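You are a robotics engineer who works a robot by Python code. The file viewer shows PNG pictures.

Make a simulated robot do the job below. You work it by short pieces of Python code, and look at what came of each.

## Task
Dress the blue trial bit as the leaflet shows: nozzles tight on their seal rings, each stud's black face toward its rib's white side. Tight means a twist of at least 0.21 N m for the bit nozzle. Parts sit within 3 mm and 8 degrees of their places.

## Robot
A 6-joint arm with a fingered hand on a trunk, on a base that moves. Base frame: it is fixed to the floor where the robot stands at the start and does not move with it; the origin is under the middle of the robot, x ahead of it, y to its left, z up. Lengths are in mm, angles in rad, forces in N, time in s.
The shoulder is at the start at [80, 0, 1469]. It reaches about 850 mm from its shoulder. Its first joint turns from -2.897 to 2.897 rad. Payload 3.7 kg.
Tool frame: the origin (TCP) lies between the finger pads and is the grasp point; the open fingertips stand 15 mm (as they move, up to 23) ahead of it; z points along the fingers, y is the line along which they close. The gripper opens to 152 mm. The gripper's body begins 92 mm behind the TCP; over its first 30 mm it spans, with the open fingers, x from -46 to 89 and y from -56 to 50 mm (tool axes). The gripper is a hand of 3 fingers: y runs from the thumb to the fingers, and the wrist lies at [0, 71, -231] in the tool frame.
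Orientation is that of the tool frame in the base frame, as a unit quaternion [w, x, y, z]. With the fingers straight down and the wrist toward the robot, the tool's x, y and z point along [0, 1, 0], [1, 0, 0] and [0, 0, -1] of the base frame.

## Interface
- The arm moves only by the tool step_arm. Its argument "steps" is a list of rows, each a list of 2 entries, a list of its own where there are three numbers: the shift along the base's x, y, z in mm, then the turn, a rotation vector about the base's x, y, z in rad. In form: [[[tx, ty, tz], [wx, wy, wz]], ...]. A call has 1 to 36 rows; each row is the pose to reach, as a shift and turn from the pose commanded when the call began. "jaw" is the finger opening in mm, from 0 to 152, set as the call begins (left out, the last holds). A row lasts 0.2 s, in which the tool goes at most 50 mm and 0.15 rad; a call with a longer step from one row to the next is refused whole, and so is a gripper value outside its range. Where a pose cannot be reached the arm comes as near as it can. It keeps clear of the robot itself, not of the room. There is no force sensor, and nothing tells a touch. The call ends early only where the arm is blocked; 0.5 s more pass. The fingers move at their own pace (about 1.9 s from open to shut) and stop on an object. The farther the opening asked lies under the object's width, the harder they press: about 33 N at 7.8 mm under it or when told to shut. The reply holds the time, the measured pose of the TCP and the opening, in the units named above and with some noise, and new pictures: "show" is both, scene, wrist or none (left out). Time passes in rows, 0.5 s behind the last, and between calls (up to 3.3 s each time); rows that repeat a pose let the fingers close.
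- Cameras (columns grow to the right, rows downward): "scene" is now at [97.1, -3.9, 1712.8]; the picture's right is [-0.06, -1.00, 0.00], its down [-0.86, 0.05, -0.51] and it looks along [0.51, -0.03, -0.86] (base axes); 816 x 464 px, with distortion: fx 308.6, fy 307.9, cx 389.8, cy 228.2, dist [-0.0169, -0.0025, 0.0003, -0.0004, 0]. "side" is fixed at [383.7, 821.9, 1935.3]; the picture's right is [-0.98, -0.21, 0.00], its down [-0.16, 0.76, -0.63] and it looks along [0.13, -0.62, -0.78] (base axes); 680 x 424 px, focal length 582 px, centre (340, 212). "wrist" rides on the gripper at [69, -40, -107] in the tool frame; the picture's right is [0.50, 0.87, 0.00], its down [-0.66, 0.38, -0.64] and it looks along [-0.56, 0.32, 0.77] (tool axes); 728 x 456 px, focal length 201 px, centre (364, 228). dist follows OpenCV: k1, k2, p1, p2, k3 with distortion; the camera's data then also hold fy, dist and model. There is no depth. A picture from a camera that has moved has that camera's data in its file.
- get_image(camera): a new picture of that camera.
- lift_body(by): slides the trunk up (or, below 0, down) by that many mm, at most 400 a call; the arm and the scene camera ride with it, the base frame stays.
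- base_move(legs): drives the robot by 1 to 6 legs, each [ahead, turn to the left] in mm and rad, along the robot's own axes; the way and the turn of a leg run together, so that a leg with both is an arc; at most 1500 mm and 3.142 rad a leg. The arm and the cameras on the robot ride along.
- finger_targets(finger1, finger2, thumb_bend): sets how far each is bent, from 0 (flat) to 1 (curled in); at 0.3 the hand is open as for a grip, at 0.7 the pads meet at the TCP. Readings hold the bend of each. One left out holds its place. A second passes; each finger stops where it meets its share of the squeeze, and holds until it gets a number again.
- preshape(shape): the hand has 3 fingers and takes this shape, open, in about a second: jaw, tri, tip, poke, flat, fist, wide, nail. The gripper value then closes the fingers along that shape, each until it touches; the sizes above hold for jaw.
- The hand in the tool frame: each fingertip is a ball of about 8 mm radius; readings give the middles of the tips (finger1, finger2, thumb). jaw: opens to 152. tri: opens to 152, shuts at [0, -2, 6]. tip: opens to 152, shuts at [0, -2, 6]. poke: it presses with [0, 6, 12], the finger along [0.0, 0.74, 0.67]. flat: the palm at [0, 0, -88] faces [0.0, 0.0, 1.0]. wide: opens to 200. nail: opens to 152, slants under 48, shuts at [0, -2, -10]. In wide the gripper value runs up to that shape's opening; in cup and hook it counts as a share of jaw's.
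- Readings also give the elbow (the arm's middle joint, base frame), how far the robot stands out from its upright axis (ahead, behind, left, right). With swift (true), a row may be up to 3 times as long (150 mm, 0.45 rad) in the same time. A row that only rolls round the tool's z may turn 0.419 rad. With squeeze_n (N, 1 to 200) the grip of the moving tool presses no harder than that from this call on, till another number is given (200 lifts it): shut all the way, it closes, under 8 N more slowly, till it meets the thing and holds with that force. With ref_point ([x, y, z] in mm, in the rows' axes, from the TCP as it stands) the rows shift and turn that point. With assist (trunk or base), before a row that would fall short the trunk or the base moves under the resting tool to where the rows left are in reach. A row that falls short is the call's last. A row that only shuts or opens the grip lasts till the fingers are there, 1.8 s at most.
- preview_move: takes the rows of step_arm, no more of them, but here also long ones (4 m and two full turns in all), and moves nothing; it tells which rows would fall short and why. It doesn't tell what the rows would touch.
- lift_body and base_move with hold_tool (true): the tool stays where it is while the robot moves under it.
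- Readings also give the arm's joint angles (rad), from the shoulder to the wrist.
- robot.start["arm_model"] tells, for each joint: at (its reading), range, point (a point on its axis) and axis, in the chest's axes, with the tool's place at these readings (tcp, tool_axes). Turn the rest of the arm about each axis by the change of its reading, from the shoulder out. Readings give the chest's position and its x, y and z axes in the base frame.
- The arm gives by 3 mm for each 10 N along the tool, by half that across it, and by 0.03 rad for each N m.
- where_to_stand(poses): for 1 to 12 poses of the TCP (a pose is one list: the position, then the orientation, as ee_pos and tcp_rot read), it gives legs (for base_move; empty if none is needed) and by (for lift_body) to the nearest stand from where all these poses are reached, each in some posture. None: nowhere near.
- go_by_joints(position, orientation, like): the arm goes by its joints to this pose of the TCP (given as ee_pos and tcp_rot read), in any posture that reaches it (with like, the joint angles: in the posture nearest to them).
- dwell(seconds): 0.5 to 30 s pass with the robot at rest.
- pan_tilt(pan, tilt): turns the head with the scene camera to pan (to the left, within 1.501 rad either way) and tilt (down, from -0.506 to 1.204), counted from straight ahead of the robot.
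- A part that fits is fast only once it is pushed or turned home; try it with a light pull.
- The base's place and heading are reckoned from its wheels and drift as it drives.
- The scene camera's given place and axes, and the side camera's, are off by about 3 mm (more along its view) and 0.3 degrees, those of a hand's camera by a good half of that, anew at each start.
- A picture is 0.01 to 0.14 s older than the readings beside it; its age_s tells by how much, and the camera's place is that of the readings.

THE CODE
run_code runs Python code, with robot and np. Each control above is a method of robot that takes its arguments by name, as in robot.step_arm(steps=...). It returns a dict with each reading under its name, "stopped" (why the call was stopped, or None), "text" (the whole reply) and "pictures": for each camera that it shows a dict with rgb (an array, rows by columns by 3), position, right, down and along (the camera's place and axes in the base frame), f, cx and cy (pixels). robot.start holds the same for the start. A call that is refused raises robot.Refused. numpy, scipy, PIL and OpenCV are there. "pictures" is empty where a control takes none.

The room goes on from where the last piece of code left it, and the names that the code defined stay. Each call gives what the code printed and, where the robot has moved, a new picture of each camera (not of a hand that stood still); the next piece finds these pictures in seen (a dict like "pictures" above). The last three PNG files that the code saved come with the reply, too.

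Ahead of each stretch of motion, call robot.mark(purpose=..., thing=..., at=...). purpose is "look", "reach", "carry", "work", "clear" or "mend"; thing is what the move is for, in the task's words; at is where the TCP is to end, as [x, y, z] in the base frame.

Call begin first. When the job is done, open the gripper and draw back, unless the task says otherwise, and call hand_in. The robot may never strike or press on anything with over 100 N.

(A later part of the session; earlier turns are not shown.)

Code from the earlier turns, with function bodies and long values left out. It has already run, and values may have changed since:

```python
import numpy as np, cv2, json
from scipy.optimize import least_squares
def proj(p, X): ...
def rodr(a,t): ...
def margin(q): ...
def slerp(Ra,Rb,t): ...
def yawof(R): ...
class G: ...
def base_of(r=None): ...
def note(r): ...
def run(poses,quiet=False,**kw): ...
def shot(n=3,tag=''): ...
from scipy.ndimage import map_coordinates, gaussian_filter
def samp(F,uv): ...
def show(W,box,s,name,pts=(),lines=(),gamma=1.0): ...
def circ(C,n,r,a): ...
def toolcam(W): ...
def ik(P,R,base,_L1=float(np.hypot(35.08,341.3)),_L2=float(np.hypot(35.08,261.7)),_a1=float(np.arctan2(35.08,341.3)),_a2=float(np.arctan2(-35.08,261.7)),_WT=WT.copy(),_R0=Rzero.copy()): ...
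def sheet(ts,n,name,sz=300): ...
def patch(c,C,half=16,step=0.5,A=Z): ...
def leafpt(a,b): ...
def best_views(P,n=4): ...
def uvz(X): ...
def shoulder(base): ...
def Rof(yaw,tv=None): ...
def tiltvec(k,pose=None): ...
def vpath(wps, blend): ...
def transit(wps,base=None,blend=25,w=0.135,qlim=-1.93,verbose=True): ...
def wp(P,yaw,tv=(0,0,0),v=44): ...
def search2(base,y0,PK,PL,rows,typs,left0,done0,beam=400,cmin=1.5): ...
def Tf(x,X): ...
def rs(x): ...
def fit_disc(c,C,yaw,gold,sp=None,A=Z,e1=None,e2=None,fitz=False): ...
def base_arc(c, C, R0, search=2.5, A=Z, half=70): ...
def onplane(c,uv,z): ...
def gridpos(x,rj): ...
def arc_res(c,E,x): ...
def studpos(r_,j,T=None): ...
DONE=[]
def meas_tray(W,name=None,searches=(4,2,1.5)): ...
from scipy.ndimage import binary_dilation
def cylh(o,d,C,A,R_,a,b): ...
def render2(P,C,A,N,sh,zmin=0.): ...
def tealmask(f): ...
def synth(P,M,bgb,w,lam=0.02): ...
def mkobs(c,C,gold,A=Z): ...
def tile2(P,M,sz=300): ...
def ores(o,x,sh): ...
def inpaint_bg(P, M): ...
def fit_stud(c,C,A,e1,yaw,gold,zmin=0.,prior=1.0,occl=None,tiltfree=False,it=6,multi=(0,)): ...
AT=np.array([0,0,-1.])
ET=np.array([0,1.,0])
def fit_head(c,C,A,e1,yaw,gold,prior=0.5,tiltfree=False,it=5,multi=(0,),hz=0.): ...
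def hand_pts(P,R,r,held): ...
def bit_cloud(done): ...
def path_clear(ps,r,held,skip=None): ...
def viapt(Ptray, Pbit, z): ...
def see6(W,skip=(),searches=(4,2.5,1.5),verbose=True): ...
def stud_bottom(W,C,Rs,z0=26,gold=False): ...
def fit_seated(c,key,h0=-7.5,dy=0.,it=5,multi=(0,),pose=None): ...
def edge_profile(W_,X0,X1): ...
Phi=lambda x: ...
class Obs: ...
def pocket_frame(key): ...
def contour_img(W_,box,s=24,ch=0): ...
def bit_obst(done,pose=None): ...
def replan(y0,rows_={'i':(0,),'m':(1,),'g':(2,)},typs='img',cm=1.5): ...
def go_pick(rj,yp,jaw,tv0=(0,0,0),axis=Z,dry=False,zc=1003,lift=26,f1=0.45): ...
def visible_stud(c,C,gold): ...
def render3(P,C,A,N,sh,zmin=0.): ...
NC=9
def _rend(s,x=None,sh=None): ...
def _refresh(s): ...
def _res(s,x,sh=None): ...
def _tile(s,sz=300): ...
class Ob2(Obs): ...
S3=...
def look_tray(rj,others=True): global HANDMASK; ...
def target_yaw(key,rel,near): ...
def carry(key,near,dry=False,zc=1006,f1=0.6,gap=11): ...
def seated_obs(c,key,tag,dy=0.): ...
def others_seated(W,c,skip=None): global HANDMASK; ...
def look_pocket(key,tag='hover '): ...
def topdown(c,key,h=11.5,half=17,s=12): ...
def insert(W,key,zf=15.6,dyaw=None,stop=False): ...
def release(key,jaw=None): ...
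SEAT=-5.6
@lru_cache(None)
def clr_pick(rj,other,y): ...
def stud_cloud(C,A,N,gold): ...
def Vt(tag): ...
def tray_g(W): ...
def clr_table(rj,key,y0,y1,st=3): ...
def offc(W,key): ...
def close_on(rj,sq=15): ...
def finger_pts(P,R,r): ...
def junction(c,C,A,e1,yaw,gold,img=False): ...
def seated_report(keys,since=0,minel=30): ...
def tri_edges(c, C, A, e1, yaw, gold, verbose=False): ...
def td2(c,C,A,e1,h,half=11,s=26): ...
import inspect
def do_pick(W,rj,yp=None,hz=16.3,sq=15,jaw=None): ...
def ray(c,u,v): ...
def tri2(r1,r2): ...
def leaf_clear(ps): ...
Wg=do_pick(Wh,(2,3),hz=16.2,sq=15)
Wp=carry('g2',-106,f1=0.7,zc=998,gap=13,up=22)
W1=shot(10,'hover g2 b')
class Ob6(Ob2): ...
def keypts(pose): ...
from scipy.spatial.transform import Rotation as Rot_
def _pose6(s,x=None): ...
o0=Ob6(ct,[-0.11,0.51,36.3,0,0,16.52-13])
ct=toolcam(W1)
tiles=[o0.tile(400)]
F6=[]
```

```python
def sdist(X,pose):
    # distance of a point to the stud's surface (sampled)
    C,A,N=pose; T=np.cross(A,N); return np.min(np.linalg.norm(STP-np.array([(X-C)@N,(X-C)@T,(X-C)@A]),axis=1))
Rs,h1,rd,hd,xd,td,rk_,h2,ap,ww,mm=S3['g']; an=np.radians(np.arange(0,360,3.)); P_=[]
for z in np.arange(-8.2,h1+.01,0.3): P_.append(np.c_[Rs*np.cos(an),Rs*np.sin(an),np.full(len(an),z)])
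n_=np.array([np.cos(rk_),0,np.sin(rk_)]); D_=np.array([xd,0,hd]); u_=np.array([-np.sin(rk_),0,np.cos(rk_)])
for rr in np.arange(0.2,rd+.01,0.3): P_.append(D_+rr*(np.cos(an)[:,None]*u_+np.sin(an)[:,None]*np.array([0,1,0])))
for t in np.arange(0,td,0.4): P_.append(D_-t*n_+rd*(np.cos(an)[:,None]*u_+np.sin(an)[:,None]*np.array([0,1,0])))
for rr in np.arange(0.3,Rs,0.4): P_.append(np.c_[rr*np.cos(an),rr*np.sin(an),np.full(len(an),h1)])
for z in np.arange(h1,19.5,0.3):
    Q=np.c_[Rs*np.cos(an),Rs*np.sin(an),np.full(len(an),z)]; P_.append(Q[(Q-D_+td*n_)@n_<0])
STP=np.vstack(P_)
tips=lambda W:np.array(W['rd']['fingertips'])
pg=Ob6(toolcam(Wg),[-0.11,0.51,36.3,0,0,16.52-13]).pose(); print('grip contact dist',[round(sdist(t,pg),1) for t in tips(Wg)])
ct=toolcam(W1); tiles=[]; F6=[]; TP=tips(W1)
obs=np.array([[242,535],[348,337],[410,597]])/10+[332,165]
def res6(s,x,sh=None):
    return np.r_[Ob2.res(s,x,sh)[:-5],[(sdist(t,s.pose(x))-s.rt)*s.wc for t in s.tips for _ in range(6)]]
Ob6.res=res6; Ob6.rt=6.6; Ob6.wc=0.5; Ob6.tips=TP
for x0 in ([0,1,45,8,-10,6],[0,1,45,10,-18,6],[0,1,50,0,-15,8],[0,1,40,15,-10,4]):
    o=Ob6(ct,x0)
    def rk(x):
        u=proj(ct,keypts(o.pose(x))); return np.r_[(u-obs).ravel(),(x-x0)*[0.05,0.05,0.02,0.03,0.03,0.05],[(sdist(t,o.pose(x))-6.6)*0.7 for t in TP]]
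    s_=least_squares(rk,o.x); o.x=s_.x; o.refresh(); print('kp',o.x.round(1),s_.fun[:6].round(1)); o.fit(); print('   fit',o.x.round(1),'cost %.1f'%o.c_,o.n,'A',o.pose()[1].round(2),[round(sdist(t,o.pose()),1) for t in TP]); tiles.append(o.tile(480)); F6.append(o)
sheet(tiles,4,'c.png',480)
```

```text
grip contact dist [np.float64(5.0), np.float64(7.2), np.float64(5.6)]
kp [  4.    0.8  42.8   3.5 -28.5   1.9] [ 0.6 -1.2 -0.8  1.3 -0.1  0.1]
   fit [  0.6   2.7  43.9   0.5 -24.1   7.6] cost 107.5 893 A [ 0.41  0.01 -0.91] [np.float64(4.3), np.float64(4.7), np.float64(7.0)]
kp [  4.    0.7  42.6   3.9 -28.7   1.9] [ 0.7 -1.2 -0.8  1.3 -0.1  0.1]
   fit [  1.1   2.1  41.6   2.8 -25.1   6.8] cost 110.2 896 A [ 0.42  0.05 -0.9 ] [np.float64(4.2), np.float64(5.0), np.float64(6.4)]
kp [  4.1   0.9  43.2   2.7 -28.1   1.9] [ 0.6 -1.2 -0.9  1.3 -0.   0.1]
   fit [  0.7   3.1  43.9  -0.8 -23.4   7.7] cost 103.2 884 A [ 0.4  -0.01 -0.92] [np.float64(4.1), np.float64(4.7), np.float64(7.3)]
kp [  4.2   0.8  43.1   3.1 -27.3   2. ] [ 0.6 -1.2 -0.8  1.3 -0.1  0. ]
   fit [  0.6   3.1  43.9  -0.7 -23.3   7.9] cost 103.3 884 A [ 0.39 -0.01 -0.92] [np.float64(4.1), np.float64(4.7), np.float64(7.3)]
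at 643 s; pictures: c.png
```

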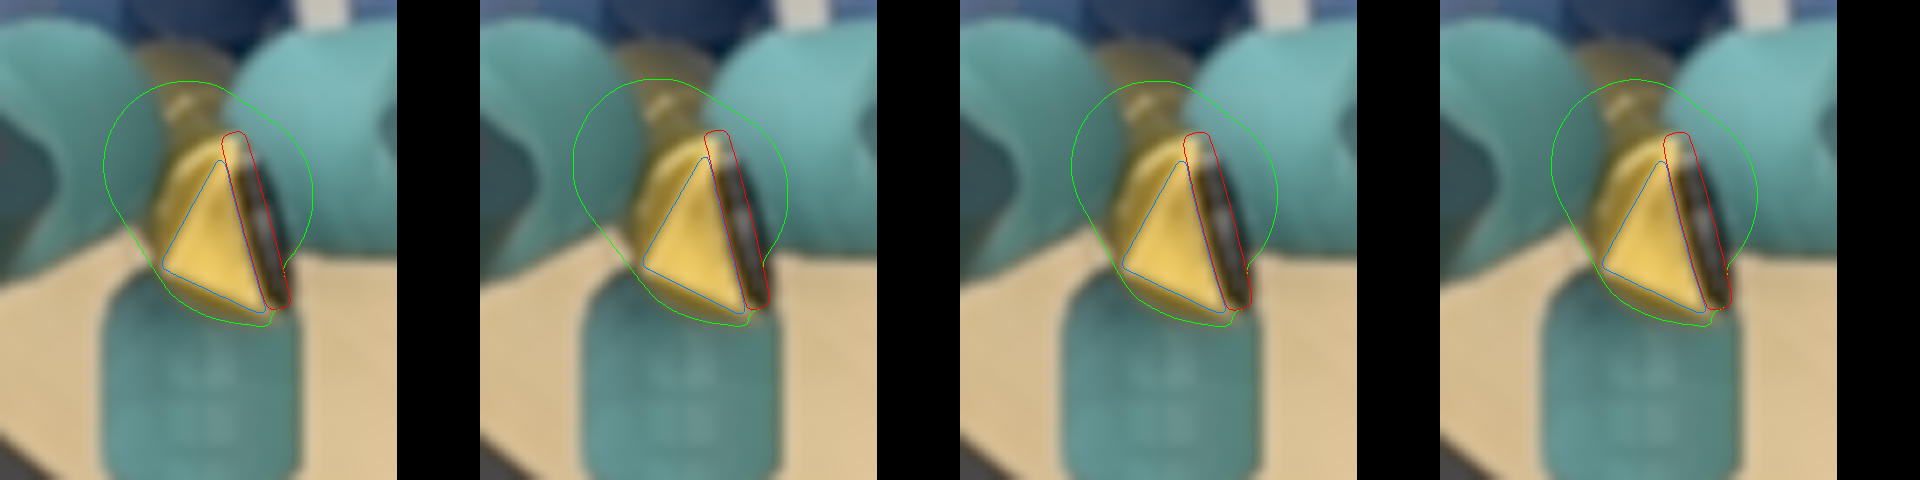

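```python
from PIL import Image, ImageDraw
def zoom(img,box,k,gamma=0.8,grid=5,name=None,lines=(),pts=()):
    x0,y0,x1,y1=box; a=cv2.resize(np.asarray(img,np.float32)[y0:y1,x0:x1],None,fx=k,fy=k,interpolation=cv2.INTER_CUBIC); a=(255*np.clip(a/255,0,1)**gamma).astype(np.uint8); im=Image.fromarray(a); d=ImageDraw.Draw(im)
    if grid:
        for x in range(x0+(-x0)%grid,x1,grid):
            for y in range(y0+(-y0)%grid,y1,grid): X,Y=(x-x0+.5)*k,(y-y0+.5)*k; d.ellipse([X-1,Y-1,X+1,Y+1],fill=(255,255,255))
            d.text(((x-x0+.5)*k-8,0),str(x),fill=(255,0,0))
        for y in range(y0+(-y0)%grid,y1,grid): d.text((0,(y-y0+.5)*k-5),str(y),fill=(255,0,0))
    for L,col in zip(lines,[(255,0,0),(0,255,0),(0,128,255),(255,0,255),(255,255,0)]*4): d.line([((u-x0+.5)*k,(v-y0+.5)*k) for u,v in L],fill=col)
    for u,v in pts: X,Y=(u-x0+.5)*k,(v-y0+.5)*k; d.ellipse([X-3,Y-3,X+3,Y+3],outline=(255,0,0))
    if name: im.save(name)
    return im
zoom(W1['f32'],(340,168,386,232),16,0.7,name='c.png')
SD=np.mean([robot.get_image(camera='side')['pictures']['side']['rgb'].astype(np.float32) for _ in range(10)],0)
zoom(SD,(330,145,385,200),16,0.7,name='d.png')
```

```text
at 643 s; pictures: c.png, d.png
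```

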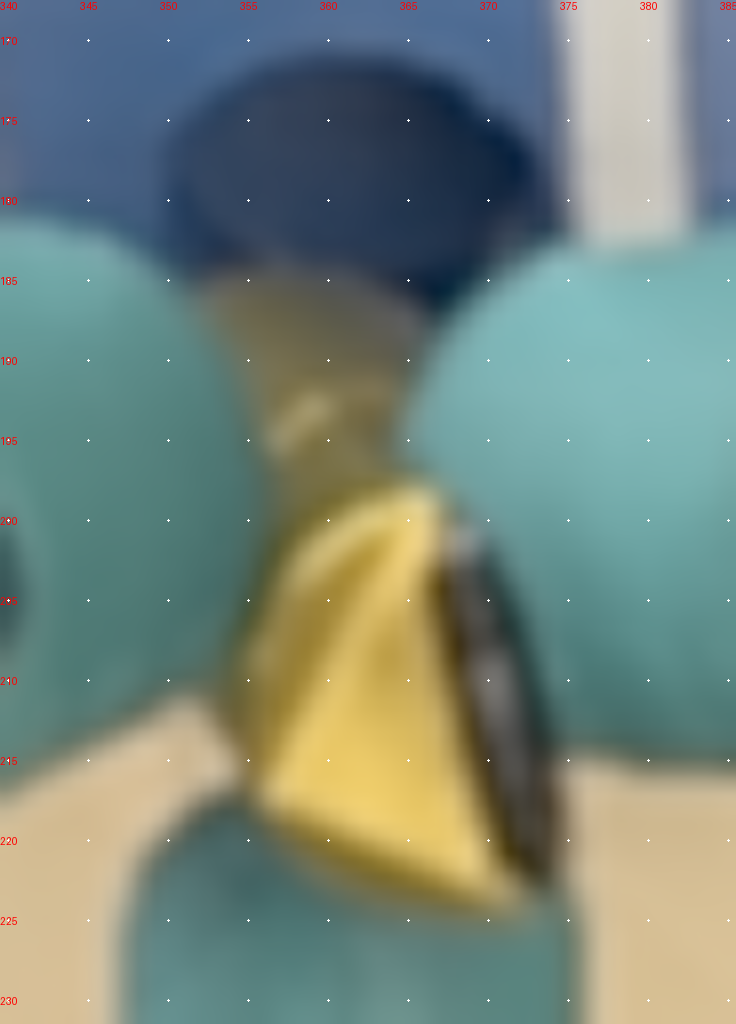

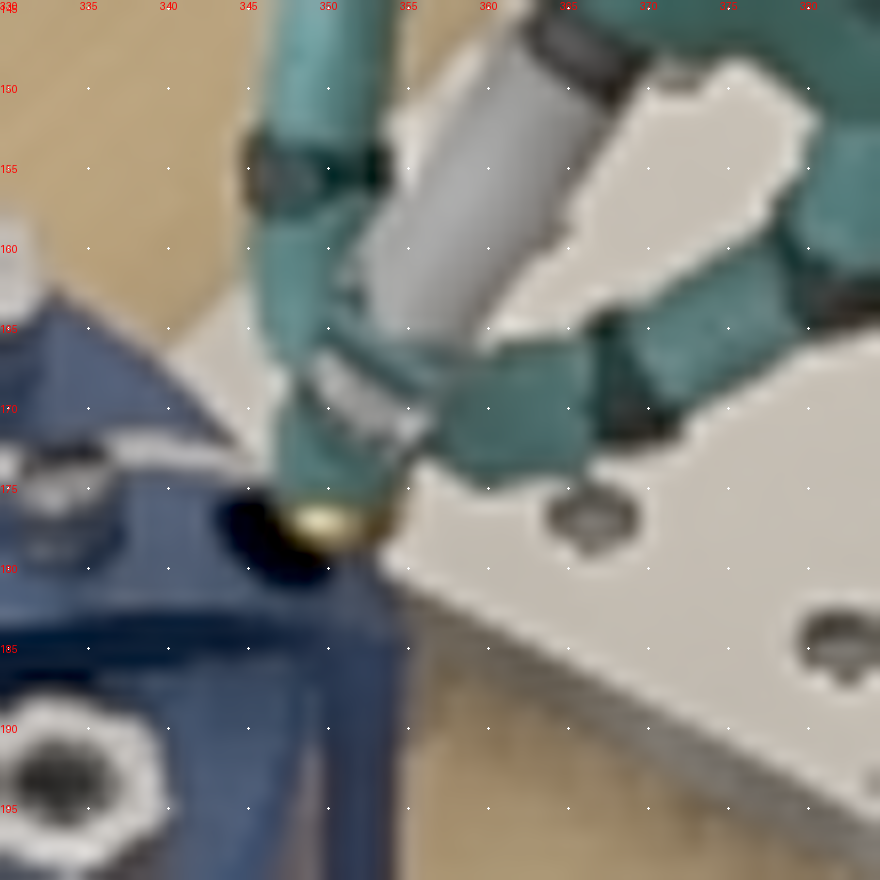

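```python
def edge_pts(W,guess,cen,ch):
    F=gaussian_filter(ch,0.4); out=[]
    for g in guess:
        g=np.array(g,float)+0.5; n=(g-cen)/np.linalg.norm(g-cen); s_=np.arange(-2.5,2.51,0.05); v=samp(F,g+s_[:,None]*n); gr=abs(np.gradient(gaussian_filter(v,3))); m=gr>0.7*gr.max(); out.append(g+n*np.sum(s_[m]*gr[m])/np.sum(gr[m]))
    return np.array(out)
f=W1['f32']; ARC=edge_pts(W1,[(354,184.8),(355.5,184.4),(357,184.1),(358.5,184),(360,184.1),(361.5,184.5),(363,185),(364.5,185.8),(366,186.9)],np.array([358.5,197.]),f[...,0]); print(ARC.round(2).tolist())
def arc_r(c,pose,pts,z=-8.2):
    C,A,N=pose; cc=C+z*A; U=proj(c,circ(cc,A,9.35,np.radians(np.arange(0,360,2.)))); u0=proj(c,cc)[0]; out=[]
    ang=np.arctan2(*(U-u0).T[::-1]); rad=np.linalg.norm(U-u0,axis=1); i=np.argsort(ang)
    for p in pts: out.append(np.linalg.norm(p-u0)-np.interp(np.arctan2(*(p-u0)[::-1]),ang[i],rad[i],period=2*np.pi))
    return np.array(out)
def res6(s,x,sh=None):
    ps=s.pose(x); return np.r_[Ob2.res(s,x,sh)[:-5],[(sdist(t,ps)-s.rt)*s.wc for t in s.tips for _ in range(12)],np.tile(arc_r(s.c,ps,s.arc)*s.wa,6) if s.arc is not None else []]
Ob6.res=res6; Ob6.rt=6.0; Ob6.wc=0.4; Ob6.arc=ARC; Ob6.wa=1.0
obs=np.array([[355.7,217.3],[366.3,199.3],[371.5,223.8]])+0.5; tiles=[]; F6=[]
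for x0 in ([0,1,45,8,-10,6],[0,1,45,0,-18,6],[0,1,50,0,-15,10]):
    o=Ob6(ct,x0)
    def rk(x):
        u=proj(ct,keypts(o.pose(x))); return np.r_[(u-obs).ravel()*0.7,arc_r(ct,o.pose(x),ARC)*2,(x-x0)*[0.05,0.05,0.02,0.03,0.03,0.05],[(sdist(t,o.pose(x))-6.0)*0.7 for t in TP]]
    s_=least_squares(rk,o.x); o.x=s_.x; o.refresh(); print('kp',o.x.round(1),s_.fun[:15].round(1),[round(float(sdist(t,o.pose())),1) for t in TP]); o.fit(); C,A,N=o.pose()
    print('   fit',o.x.round(1),'cost %.1f'%o.c_,o.n,'A',A.round(2),'tilt %.1f'%np.degrees(np.arccos(-A[2])),'end',(C-8.2*A).round(1),[round(float(sdist(t,o.pose())),1) for t in TP],arc_r(ct,o.pose(),ARC).round(1)); tiles.append(o.tile(560)); F6.append(o)
sheet(tiles,3,'c.png',560)
```

```text
[[354.4, 185.02], [356.02, 184.99], [357.49, 184.47], [359.0, 184.6], [360.47, 184.76], [361.99, 185.05], [363.31, 185.93], [364.86, 186.54], [366.41, 187.51]]
kp [  2.6   1.4  41.7   7.7 -18.7   7. ] [ 0.2 -0.5 -0.6  1.1 -0.4 -0.4  0.4 -0.4  0.2 -0.1 -0.1  0.1 -0.5 -0.   0.5] [3.8, 6.9, 5.8]
   fit [  2.    1.6  42.9   6.3 -17.7   7.6] cost 118.2 960 A [ 0.3   0.11 -0.95] tilt 18.8 end [-4.4 -0.7 27.6] [4.1, 6.5, 6.1] [ 0.7  0.2  0.4  0.2  0.1  0.1 -0.3 -0.1 -0. ]
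kp [  2.6   1.4  41.6   7.7 -18.7   7. ] [ 0.2 -0.5 -0.5  1.1 -0.4 -0.4  0.4 -0.4  0.3 -0.1 -0.1  0.1 -0.5 -0.   0.5] [3.8, 6.9, 5.8]
   fit [  2.6   1.3  42.8   6.  -17.9   6.4] cost 119.4 965 A [ 0.31  0.1  -0.95] tilt 18.9 end [-3.9 -0.9 26.5] [4.1, 6.9, 5.6] [ 0.7  0.2  0.5  0.2  0.1  0.1 -0.3 -0.2 -0.1]
kp [  2.6   1.4  41.7   7.7 -18.7   7. ] [ 0.2 -0.5 -0.6  1.1 -0.4 -0.4  0.4 -0.4  0.3 -0.1 -0.1  0.1 -0.5 -0.   0.5] [3.8, 6.9, 5.8]
   fit [  2.1   1.6  43.1   6.2 -17.6   7.3] cost 117.9 961 A [ 0.3   0.11 -0.95] tilt 18.7 end [-4.3 -0.7 27.4] [4.2, 6.5, 6.0] [ 0.7  0.2  0.4  0.2  0.1  0.1 -0.3 -0.2 -0.1]
at 643 s; pictures: c.png
```

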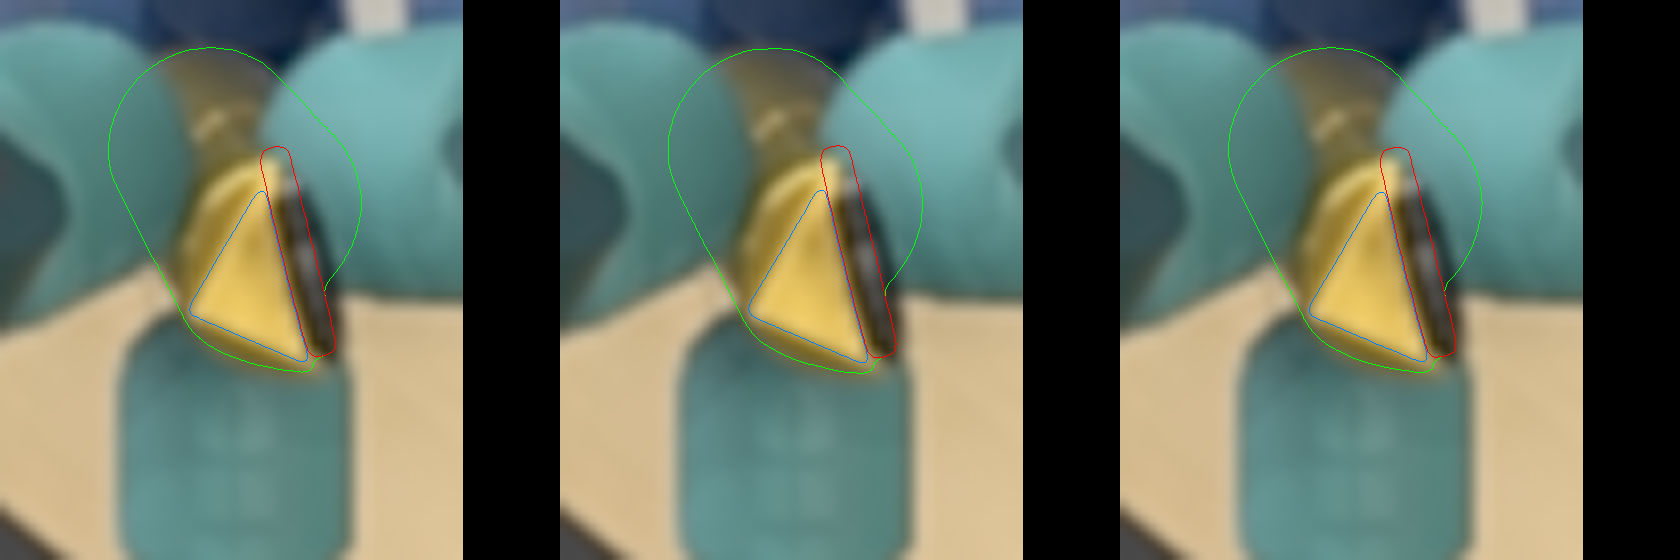

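```python
o=F6[2]; Ct,At_,Nt=o.pose(); END=Ct-8.2*At_
p6,R6,c6=see6(W1,('g2',)); C,A,e1=pocket_frame('g2')
def frame(N,A): return np.c_[N,np.cross(A,N),A]
def aim(dy,Ct,At_,Nt): 
    return frame(np.cos(np.radians(dy))*e1+np.sin(np.radians(dy))*np.cross(A,e1),A)@frame(Nt,At_).T
Rn=aim(1.5,Ct,At_,Nt); dR=Rn@R6.T; print('turn',np.degrees(Rot_.from_matrix(dR).as_rotvec()).round(1),'new tool z',Rn[:,2].round(2),'tilt from vertical %.1f'%np.degrees(np.arccos(-Rn[2,2])),'yaw',yawof(Rn))
print('end now rel pocket',frame(e1,A).T@(p6+R6@END-C))
Rc=dR@G.R
for dep in (-6,0,8,10):
    P=C-dep*A-Rn@END; Y=np.vstack(bit_cloud(DONE)); out=[]
    for r_ in (14.5,20):
        X,rad=hand_pts(P,Rn,r_,False); D=np.linalg.norm(X[:,None]-Y[None],axis=2)-rad[:,None]; i,j=np.unravel_index(D.argmin(),D.shape); out.append((round(float(D.min()),1),(Rn.T@(X[i]-P)).round(0).tolist(),(frame(e1,A).T@(Y[j]-C)).round(0).tolist()))
    q=ik(P,Rc,base_of()); print(dep,P.round(1),'margin %.2f'%margin(q),np.round(q,2),out)
```

```text
6dof: corr [-0.11  0.68 -0.02] [ 0.02  0.06 -0.13] med 0.07 n 0 311 | tool-cmd [-1.09 -0.84 -1.48] [ 0.31 -0.33  0.06]
turn [ -7.7 -13.5 -11.4] new tool z [ 0.61 -0.04 -0.79] tilt from vertical 37.6 yaw -108.62472793037576
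end now rel pocket [-3.1  -5.31 10.62]
-6 [579.7 -80.3 970.3] margin 0.36 [-0.04 -0.62  0.    2.21  0.99 -1.15  1.12] [(16.4, [-14.0, 6.0, 6.0], [-8.0, -12.0, -0.0]), (15.2, [-18.0, 8.0, 6.0], [-8.0, -17.0, -0.0])]
0 [582.  -79.3 964.8] margin 0.38 [-0.06 -0.61  0.    2.18  0.99 -1.13  1.12] [(10.4, [-14.0, 6.0, 6.0], [-8.0, -12.0, -0.0]), (9.2, [-18.0, 8.0, 6.0], [-8.0, -17.0, -0.0])]
8 [585.2 -78.  957.6] margin 0.41 [-0.08 -0.6   0.    2.15  1.   -1.09  1.12] [(2.5, [-14.0, 6.0, 6.0], [-8.0, -12.0, -0.0]), (1.3, [-18.0, 8.0, 6.0], [-8.0, -17.0, -0.0])]
10 [585.9 -77.7 955.8] margin 0.42 [-0.09 -0.6   0.    2.14  1.   -1.09  1.12] [(0.6, [-14.0, 6.0, 6.0], [-8.0, -12.0, -0.0]), (-0.6, [-18.0, 8.0, 6.0], [-8.0, -17.0, -0.0])]
at 643 s; pictures: none, as the robot has not moved
```

```python
def rows_of(ps): return [[(p-G.P).tolist(),Rot_.from_matrix(R@G.R.T).as_rotvec().tolist()] for p,R in ps]
# command = measured + fixed offset
offp=G.P-p6
def cmd_for(endpos,Rm): return (endpos-Rm@END+offp,(Rm@R6.T)@G.R)
E0=p6+R6@END; ps=[]
for t in (0.2,0.5,0.8,1): ps.append(cmd_for(E0+(C+7*A-E0)*t,slerp(R6,Rn,t)))
ps+= [cmd_for(C+g*A,Rn) for g in (2,-3,-8)]
pv=robot.preview_move(steps=rows_of(ps)); print(pv['text'])
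print([round(margin(ik(p,R,base_of())),2) for p,R in ps], path_clear(ps,14.5,False))
```

```text
would fall short: row 1, 2, 3, 4, 5, 6, 7 (row 1: the arm would meet the robot's body; short by 1.0 mm and 0.052 rad; no clear posture reaches the last pose from here; it does with the base 100.0 mm ahead and 0.0 to the left; it does with the tool turned by [0.384, -0.192, 0.314] rad about the base axes; with assist the robot looks for a place from which the rows are in reach)
fingertips at the last pose, as now bent (base frame): [[595.0, -88.0, 960.0], [579.0, -81.0, 947.0], [595.0, -67.0, 957.0]]
[np.float64(0.36), np.float64(0.34), np.float64(0.34), np.float64(0.35), np.float64(0.37), np.float64(0.39), np.float64(0.41)] [23, 22, 20, 18, 13, 8, 3]
at 643 s; pictures: scene, wrist, side
```

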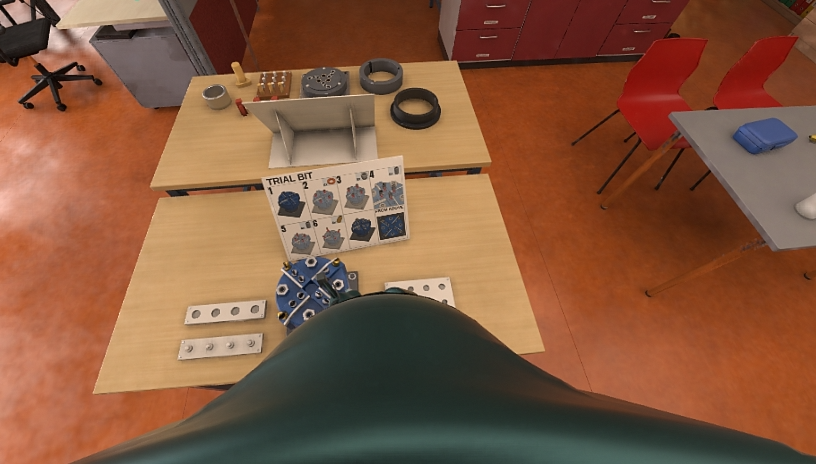

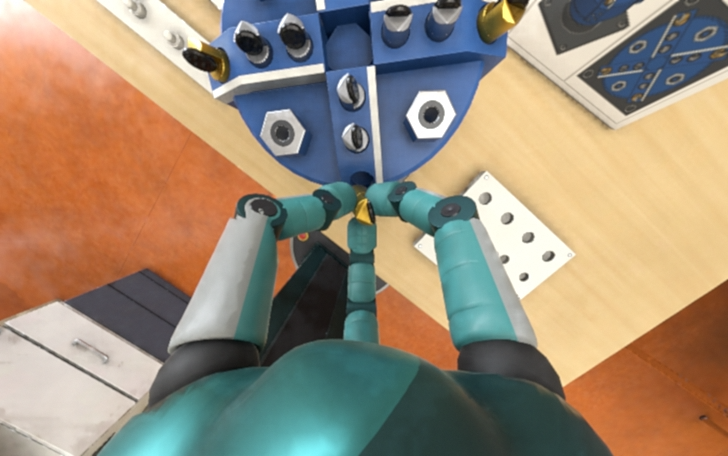

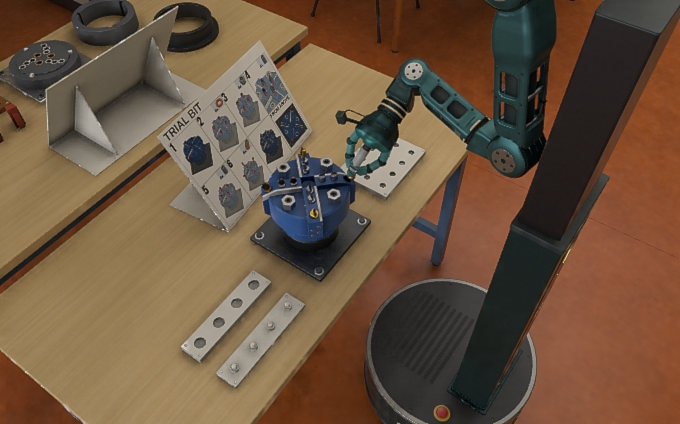

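```python
hd_=np.array([np.cos(-0.411),np.sin(-0.411),0])
for d in (40,60,80,100,120):
    pv=robot.preview_move(steps=rows_of([(G.P+d*hd_,G.R)]+[(p+d*hd_,R) for p,R in ps])); print(d,pv['text'].splitlines()[0][:200])
for k in ['m2','i2','i1','m1','i3','m3','g3','g1']:
    Ck,Ak,ek=pocket_frame(k); gd=k[0]=='g'; v=c6['position']-Ck; print(k,'az %.0f el %.0f'%(np.degrees(np.arctan2(v@np.cross(Ak,ek),v@ek)),np.degrees(np.arcsin(v@Ak/np.linalg.norm(v)))),end=' ')
    try: print('tri',[(float(x[0]),x[1],x[3]) for x in tri_edges(c6,Ck+SEAT*Ak,Ak,ek,-2,gd)],'junction',np.round(junction(c6,Ck+SEAT*Ak,Ak,ek,-2,gd),2))
    except Exception as e: print(e)
sheet([topdown(c6,k,h=15.6,s=14) for k in ['m2','i2','i3','m3']],4,'d.png',476)
```

```text
40 would fall short: row 4, 5, 6, 7, 8 (row 4: the arm would meet the robot's body; short by 2.0 mm and 0.07 rad; no clear posture reaches the last pose from here; it does with the base -100.0 mm ahead a
60 would fall short: row 5, 6, 7, 8 (row 5: the arm would meet the robot's body; short by 1.0 mm and 0.052 rad; the last pose is in reach with the trunk moved by -100.0 mm; with assist the robot looks fo
80 every row is in reach
100 every row is in reach
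120 every row is in reach
m2 az -68 el 80 tri [(-0.5, 65, 12), (-1.0, 40, 12)] junction [ 1.22  0.27 74.45]
i2 az -79 el 71 tri [(0.8, 106, 12), (7.0, 35, 12)] junction [ 7.88  0.17 72.74]
i1 az 26 el 58 tri [(3.5, 39, 12), (-2.0, 128, 12)] junction [10.24  0.51 61.98]
m1 az 39 el 54 tri [(-9.0, 36, 12), (-0.8, 106, 12)] junction [ 4.07  0.51 51.38]
i3 az 166 el 60 tri [(-12.0, 24, 12), (-3.0, 54, 12)] junction [-6.43  0.03 42.1 ]
m3 az 151 el 57 tri [(-5.5, 37, 12), (-2.8, 42, 12)] junction [-6.83  0.02 41.28]
g3 az 121 el 34 tri [(-5.5, 37, 12), (1.5, 65, 12)] junction [-3.71  0.06 23.55]
g1 az 62 el 30 tri [(-6.2, 19, 12), (-4.2, 20, 12)] junction [-15.27   0.32  87.55]
at 643 s; pictures: scene, wrist, side, d.png
```

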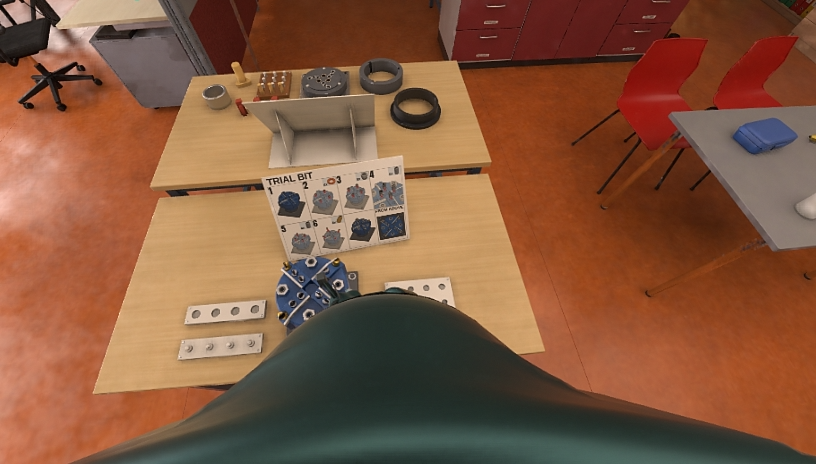

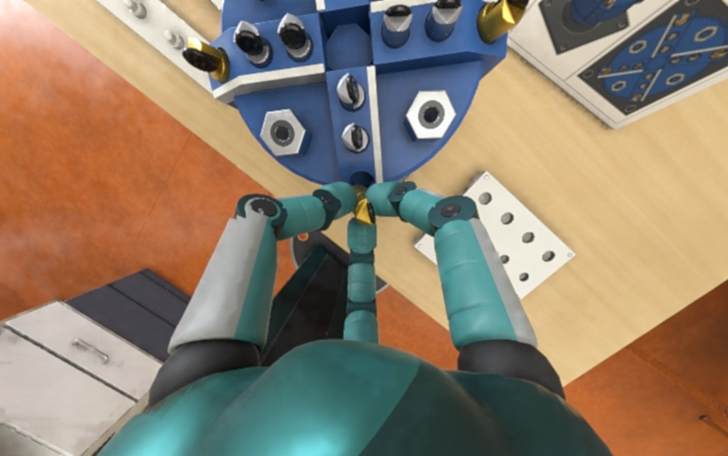

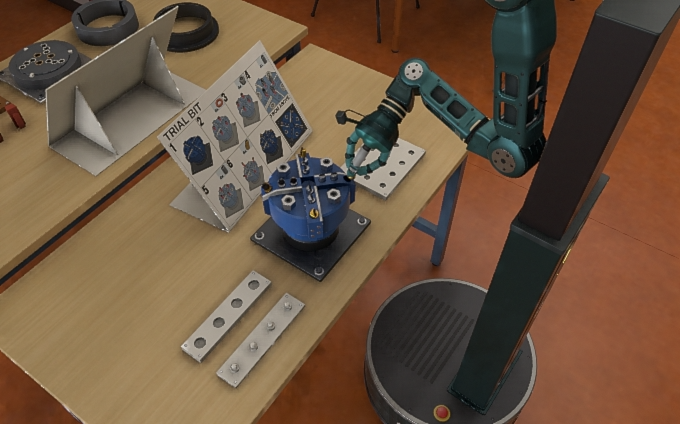

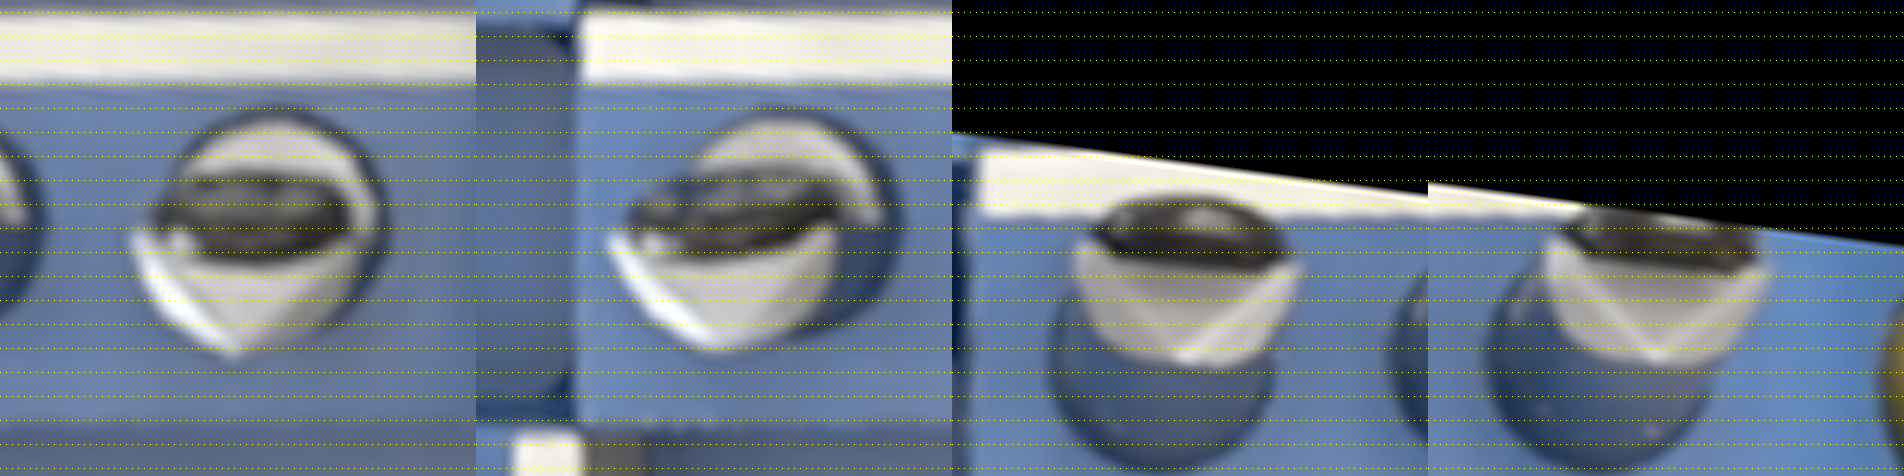

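```python
robot.mark(purpose='mend',thing='gold stud',at=[round(float(x)) for x in G.P])
r=robot.base_move(legs=[[-95,0]],hold_tool=True); print(r['text'])
```

```text
clock: 645.2
ee_pos: [580.5, -88.3, 975.7]
tcp_rot: [-0.11, 0.968, -0.111, 0.195]
grip_width: 15.3
shape: jaw
bend: [0.69, 0.68, 0.66]
fingertips: [[9.9, 5.5, 3.5], [-12.2, 7.3, 4.9], [0.4, -13.5, 4.9]]
joint angles: [0.101, -0.086, 0.0, 1.936, 1.035, -1.714, 1.384]
elbow: [247.6, -64.9, 1125.5]
trunk travel left (down, up): [-829.0, 11.0]
robot x, y, heading: [167.7, -31.6, -0.409]
stands out: [446.0, 268.0, 304.0, 304.0]
chest position: [169.3, -29.9, 1468.8]
chest axes: [[0.917, -0.3988, -0.0004], [0.3988, 0.917, 0.0], [0.0004, -0.0001, 1.0]]
head pan, tilt: [-0.058, 1.038]
at 645 s; pictures: scene, wrist, side
```

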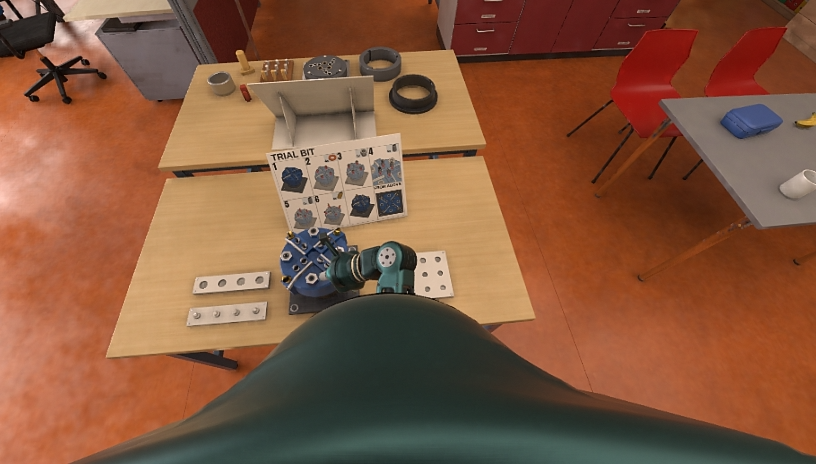

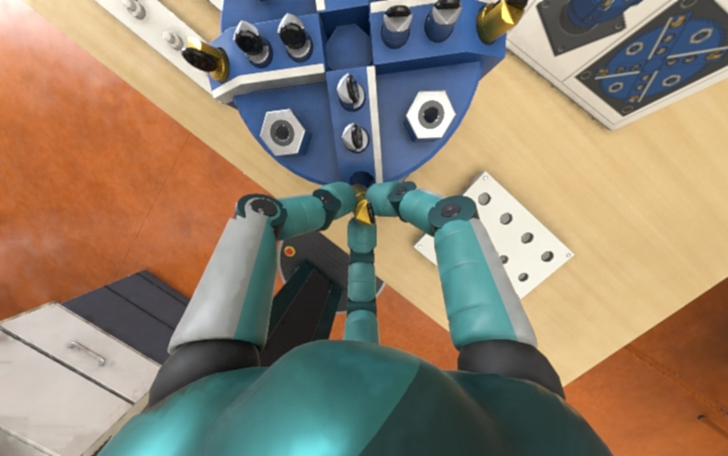

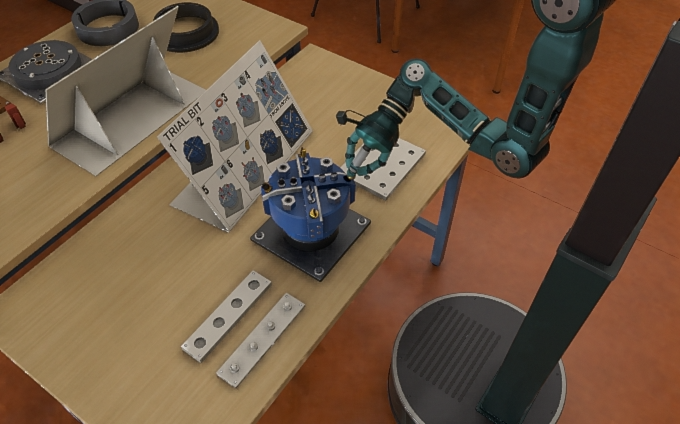

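```python
note(r); W2=shot(10,'hover g2 c'); p6,R6,c6=see6(W2,('g2',))
def fit_held(W,x0,arc=True):
    ct=toolcam(W); Ob6.tips=tips(W)
    Ob6.arc=edge_pts(W,[(354,184.8),(355.5,184.4),(357,184.1),(358.5,184),(360,184.1),(361.5,184.5),(363,185),(364.5,185.8),(366,186.9)],np.array([358.5,197.]),W['f32'][...,0]) if arc else None
    o=Ob6(ct,x0).fit(); C_,A_,N_=o.pose(); print('held',o.x.round(1),'tilt %.1f'%np.degrees(np.arccos(-A_[2])),'end',(C_-8.2*A_).round(1),[round(float(sdist(t,o.pose())),1) for t in Ob6.tips]); return o
o2=fit_held(W2,F6[2].x); print(np.abs(Ob6.arc-ARC).max())
sheet([np.array(zoom(W1['f32'],(336,168,392,232),10,0.7)),np.array(zoom(W2['f32'],(336,168,392,232),10,0.7)),o2.tile(640)],3,'c.png',640)
```

```text
6dof: corr [-0.69  0.31  0.72] [ 0.01  0.05 -0.14] med 0.07 n 0 310 | tool-cmd [-1.37 -0.86 -1.61] [ 0.14 -0.72  0.05]
held [  1.9   1.6  42.3   6.6 -16.4   7.5] tilt 17.7 end [-4.  -0.8 27.7] [4.2, 6.1, 6.1]
0.6867103583867902
at 645 s; pictures: c.png
```

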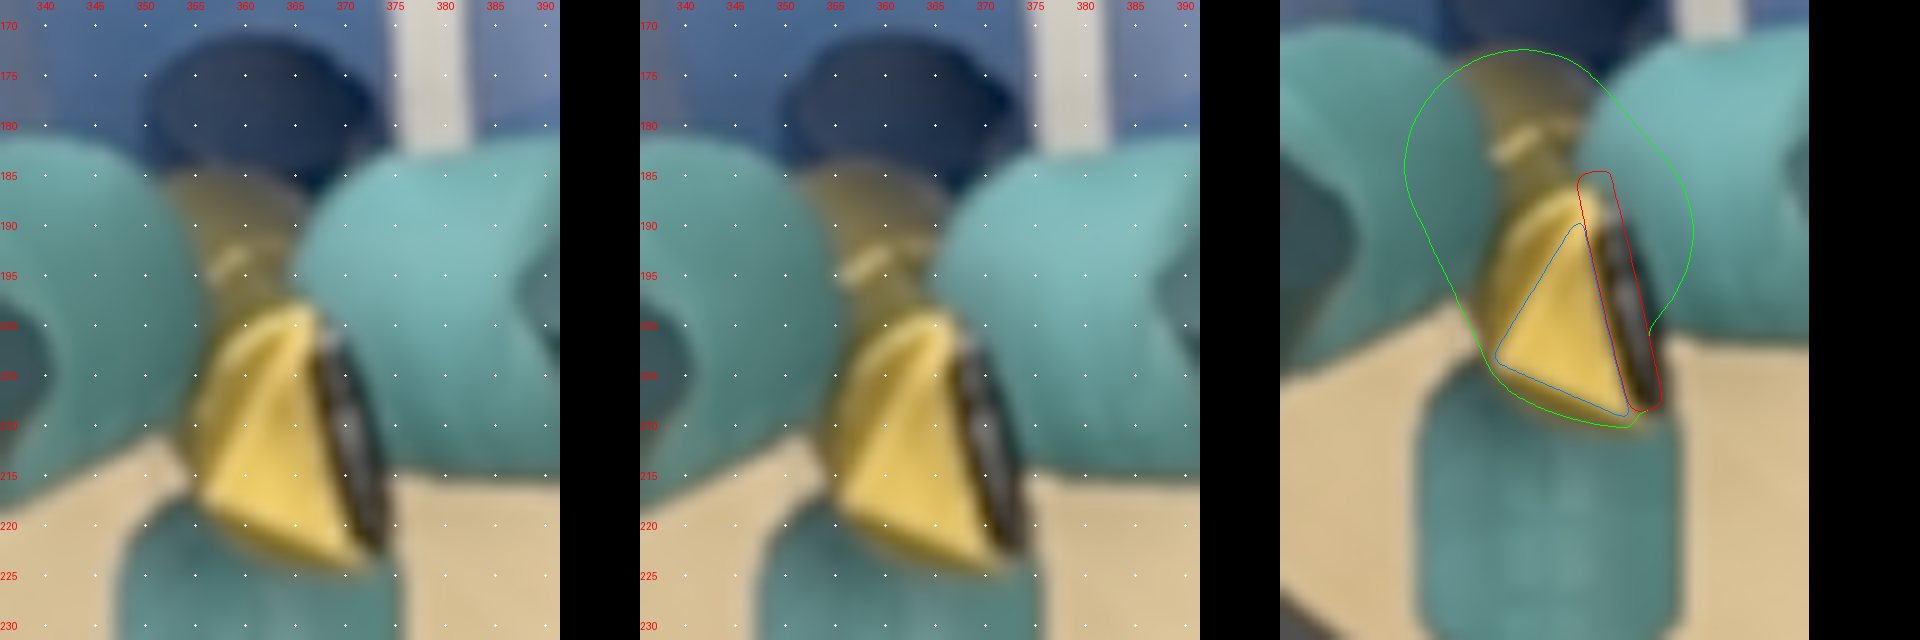

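```python
Ct,At_,Nt=o2.pose(); END=Ct-8.2*At_; C,A,e1=pocket_frame('g2'); Rn=aim(1.5,Ct,At_,Nt)
offp=G.P-p6; E0=p6+R6@END; RG0=G.R.copy()
def cmd_for(endpos,Rm): return (endpos-Rm@END+offp,(Rm@R6.T)@RG0)
Et=C+5.5*A; ps=[]
for t,s_ in ((0.15,0.1),(0.42,0.3),(0.7,0.55),(0.92,0.85),(1,1)): ps.append(cmd_for(E0+(Et-E0)*s_,slerp(R6,Rn,t)))
print(robot.preview_move(steps=rows_of(ps))['text'].splitlines()[0], path_clear(ps,14.5,False))
robot.mark(purpose='carry',thing='gold stud',at=[round(float(x)) for x in ps[-1][0]-13*A])
r=run(ps)
W3=shot(10,'hover g2 d'); p6,R6,c6=see6(W3,('g2',)); o3=fit_held(W3,o2.x); Ct,At_,Nt=o3.pose(); END=Ct-8.2*At_
Fp=frame(e1,A); print('end rel pocket',(Fp.T@(p6+R6@END-C)).round(2),'axis',(Fp.T@R6@At_).round(3),'face',np.degrees(np.arctan2(*(Fp.T@R6@Nt)[[1,0]])).round(1))
a=np.radians(np.arange(0,361,10))
sheet([np.array(zoom(W3['f32'],(336,168,392,232),10,0.7)),np.array(zoom(W3['f32'],(336,168,392,232),10,0.7,lines=[proj(c6,circ(C,A,9.9,a))-.5,proj(toolcam(W3),circ(END,At_,9.35,a))-.5])),o3.tile(640)],3,'c.png',640)
```

```text
every row is in reach [24, 23, 21, 18, 17]
t 646.6 stop None pos [579.9, -80.7, 971.2] err [-1.46 -1.25 -0.58] rerr(deg) [-0.12 -0.83  0.44] yaw -107.7 w 14.1 zc 1468.8
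   tips [[9.9, 5.5, 3.5], [-12.2, 7.3, 4.9], [0.4, -13.5, 4.9]] q [-0.01, -0.302, 0.0, 2.046, 0.949, -1.283, 1.243]
6dof: corr [-0.38  0.7   1.2 ] [ 0.04 -0.05 -0.15] med 0.07 n 0 449 | tool-cmd [-1.72 -0.22 -1.71] [-0.08 -0.77  0.16]
held [  2.1   1.3  41.8   6.4 -15.4   7.3] tilt 16.7 end [-3.5 -1.  27.6] [4.4, 6.4, 5.8]
end rel pocket [-0.56  0.46  5.7 ] axis [-0.01 -0.01  1.  ] face 1.0
at 647 s; pictures: scene, wrist, side, c.png
```

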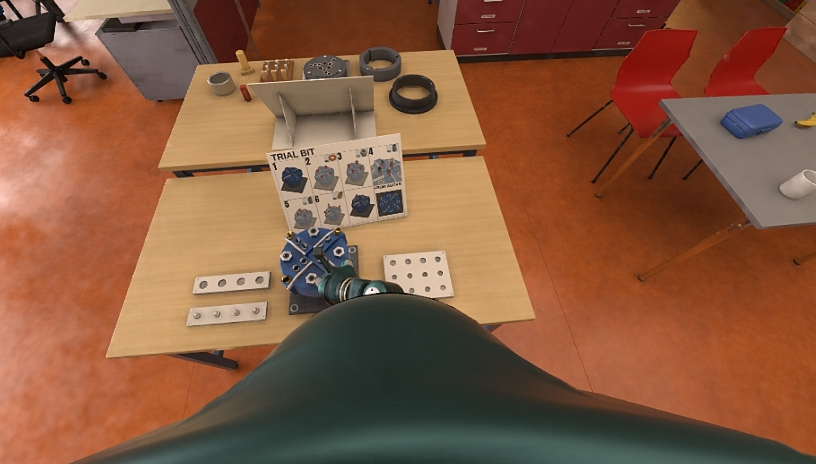

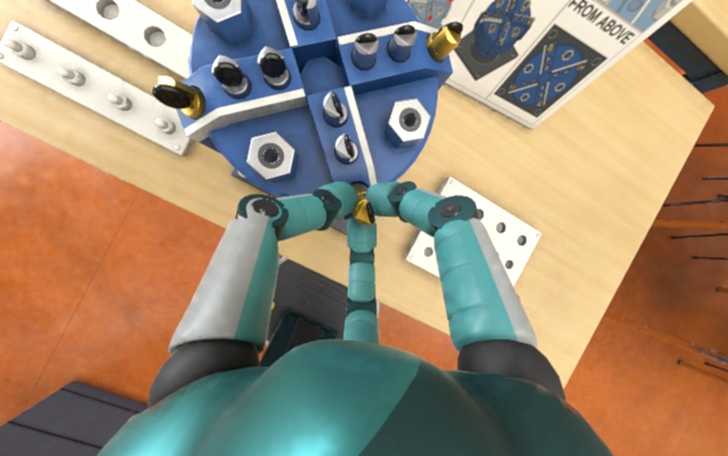

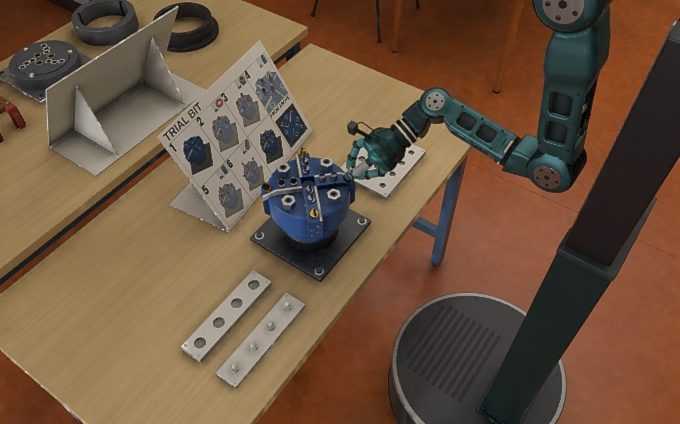

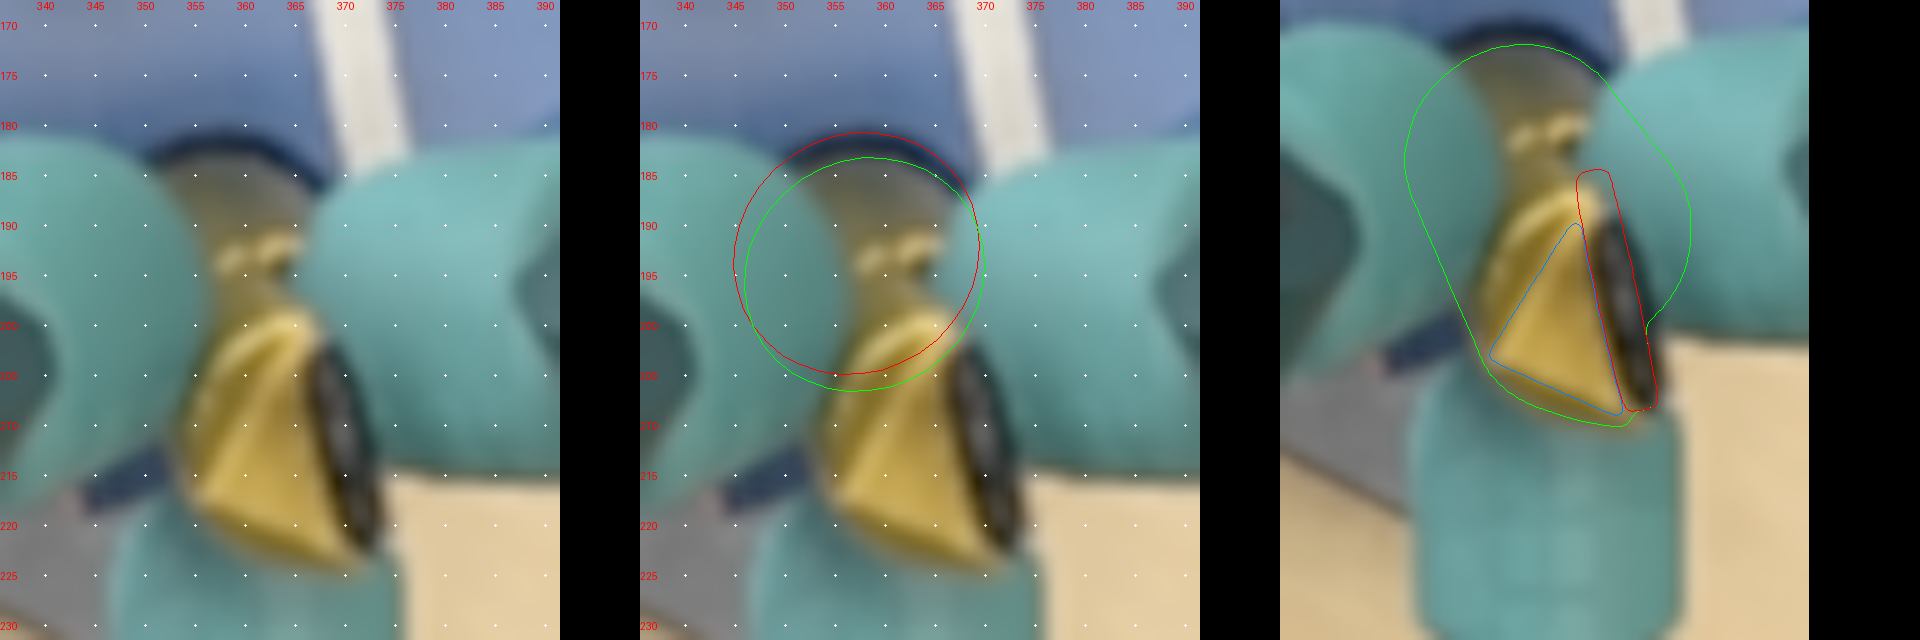

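```python
e_=Fp.T@(p6+R6@END-C); lat=-(Fp[:,:2]@e_[:2])*0.9; P0=G.P+lat
ps=[(P0-A*2.5,G.R),(P0-A*5.7,G.R),(P0-A*(e_[2]+3.2),G.R)]
r=run(ps)
def held_report(tag,x0,arc=False):
    global p6,R6,c6,END,Ct,At_,Nt
    W=shot(10,tag); p6,R6,c6=see6(W,('g2',)); o=fit_held(W,x0,arc=arc); Ct,At_,Nt=o.pose()
    print('end rel pocket',(Fp.T@(p6+R6@(Ct-8.2*At_)-C)).round(2),'(by old grip',(Fp.T@(p6+R6@END-C)).round(2),') axis',(Fp.T@R6@At_).round(3),'face',np.degrees(np.arctan2(*(Fp.T@R6@Nt)[[1,0]])).round(1))
    sheet([np.array(zoom(W3['f32'],(336,168,392,232),10,0.7)),np.array(zoom(W['f32'],(336,168,392,232),10,0.7)),np.array(zoom(W['f32'],(336,168,392,232),10,0.7,lines=[proj(c6,circ(C,A,9.9,a))-.5]))],3,'c.png',640); return W,o
W4,o4=held_report('enter g2',o3.x)
```

```text
t 647.7 stop None pos [584.1, -80.8, 961.5] err [-0.58 -2.22 -2.05] rerr(deg) [-0.03 -0.75  0.21] yaw -108.0 w 14.7 zc 1468.8
   tips [[9.9, 5.5, 3.5], [-12.2, 7.3, 4.9], [0.4, -13.5, 4.9]] q [-0.017, -0.293, 0.0, 2.009, 0.955, -1.262, 1.222]
6dof: corr [-0.18  0.81 -0.19] [ 0.06 -0.07 -0.19] med 0.07 n 0 454 | tool-cmd [-1.75 -0.94 -1.68] [-0.01 -0.77  0.22]
held [  2.5   1.3  42.4   5.2 -16.2   6.4] tilt 17.0 end [-3.4 -0.6 26.7] [4.2, 6.5, 5.7]
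end rel pocket [ 0.72 -0.52 -2.13] (by old grip [ 0.55 -0.21 -3.05] ) axis [-0.02  0.01  1.  ] face 1.5
at 648 s; pictures: scene, wrist, side, c.png
```

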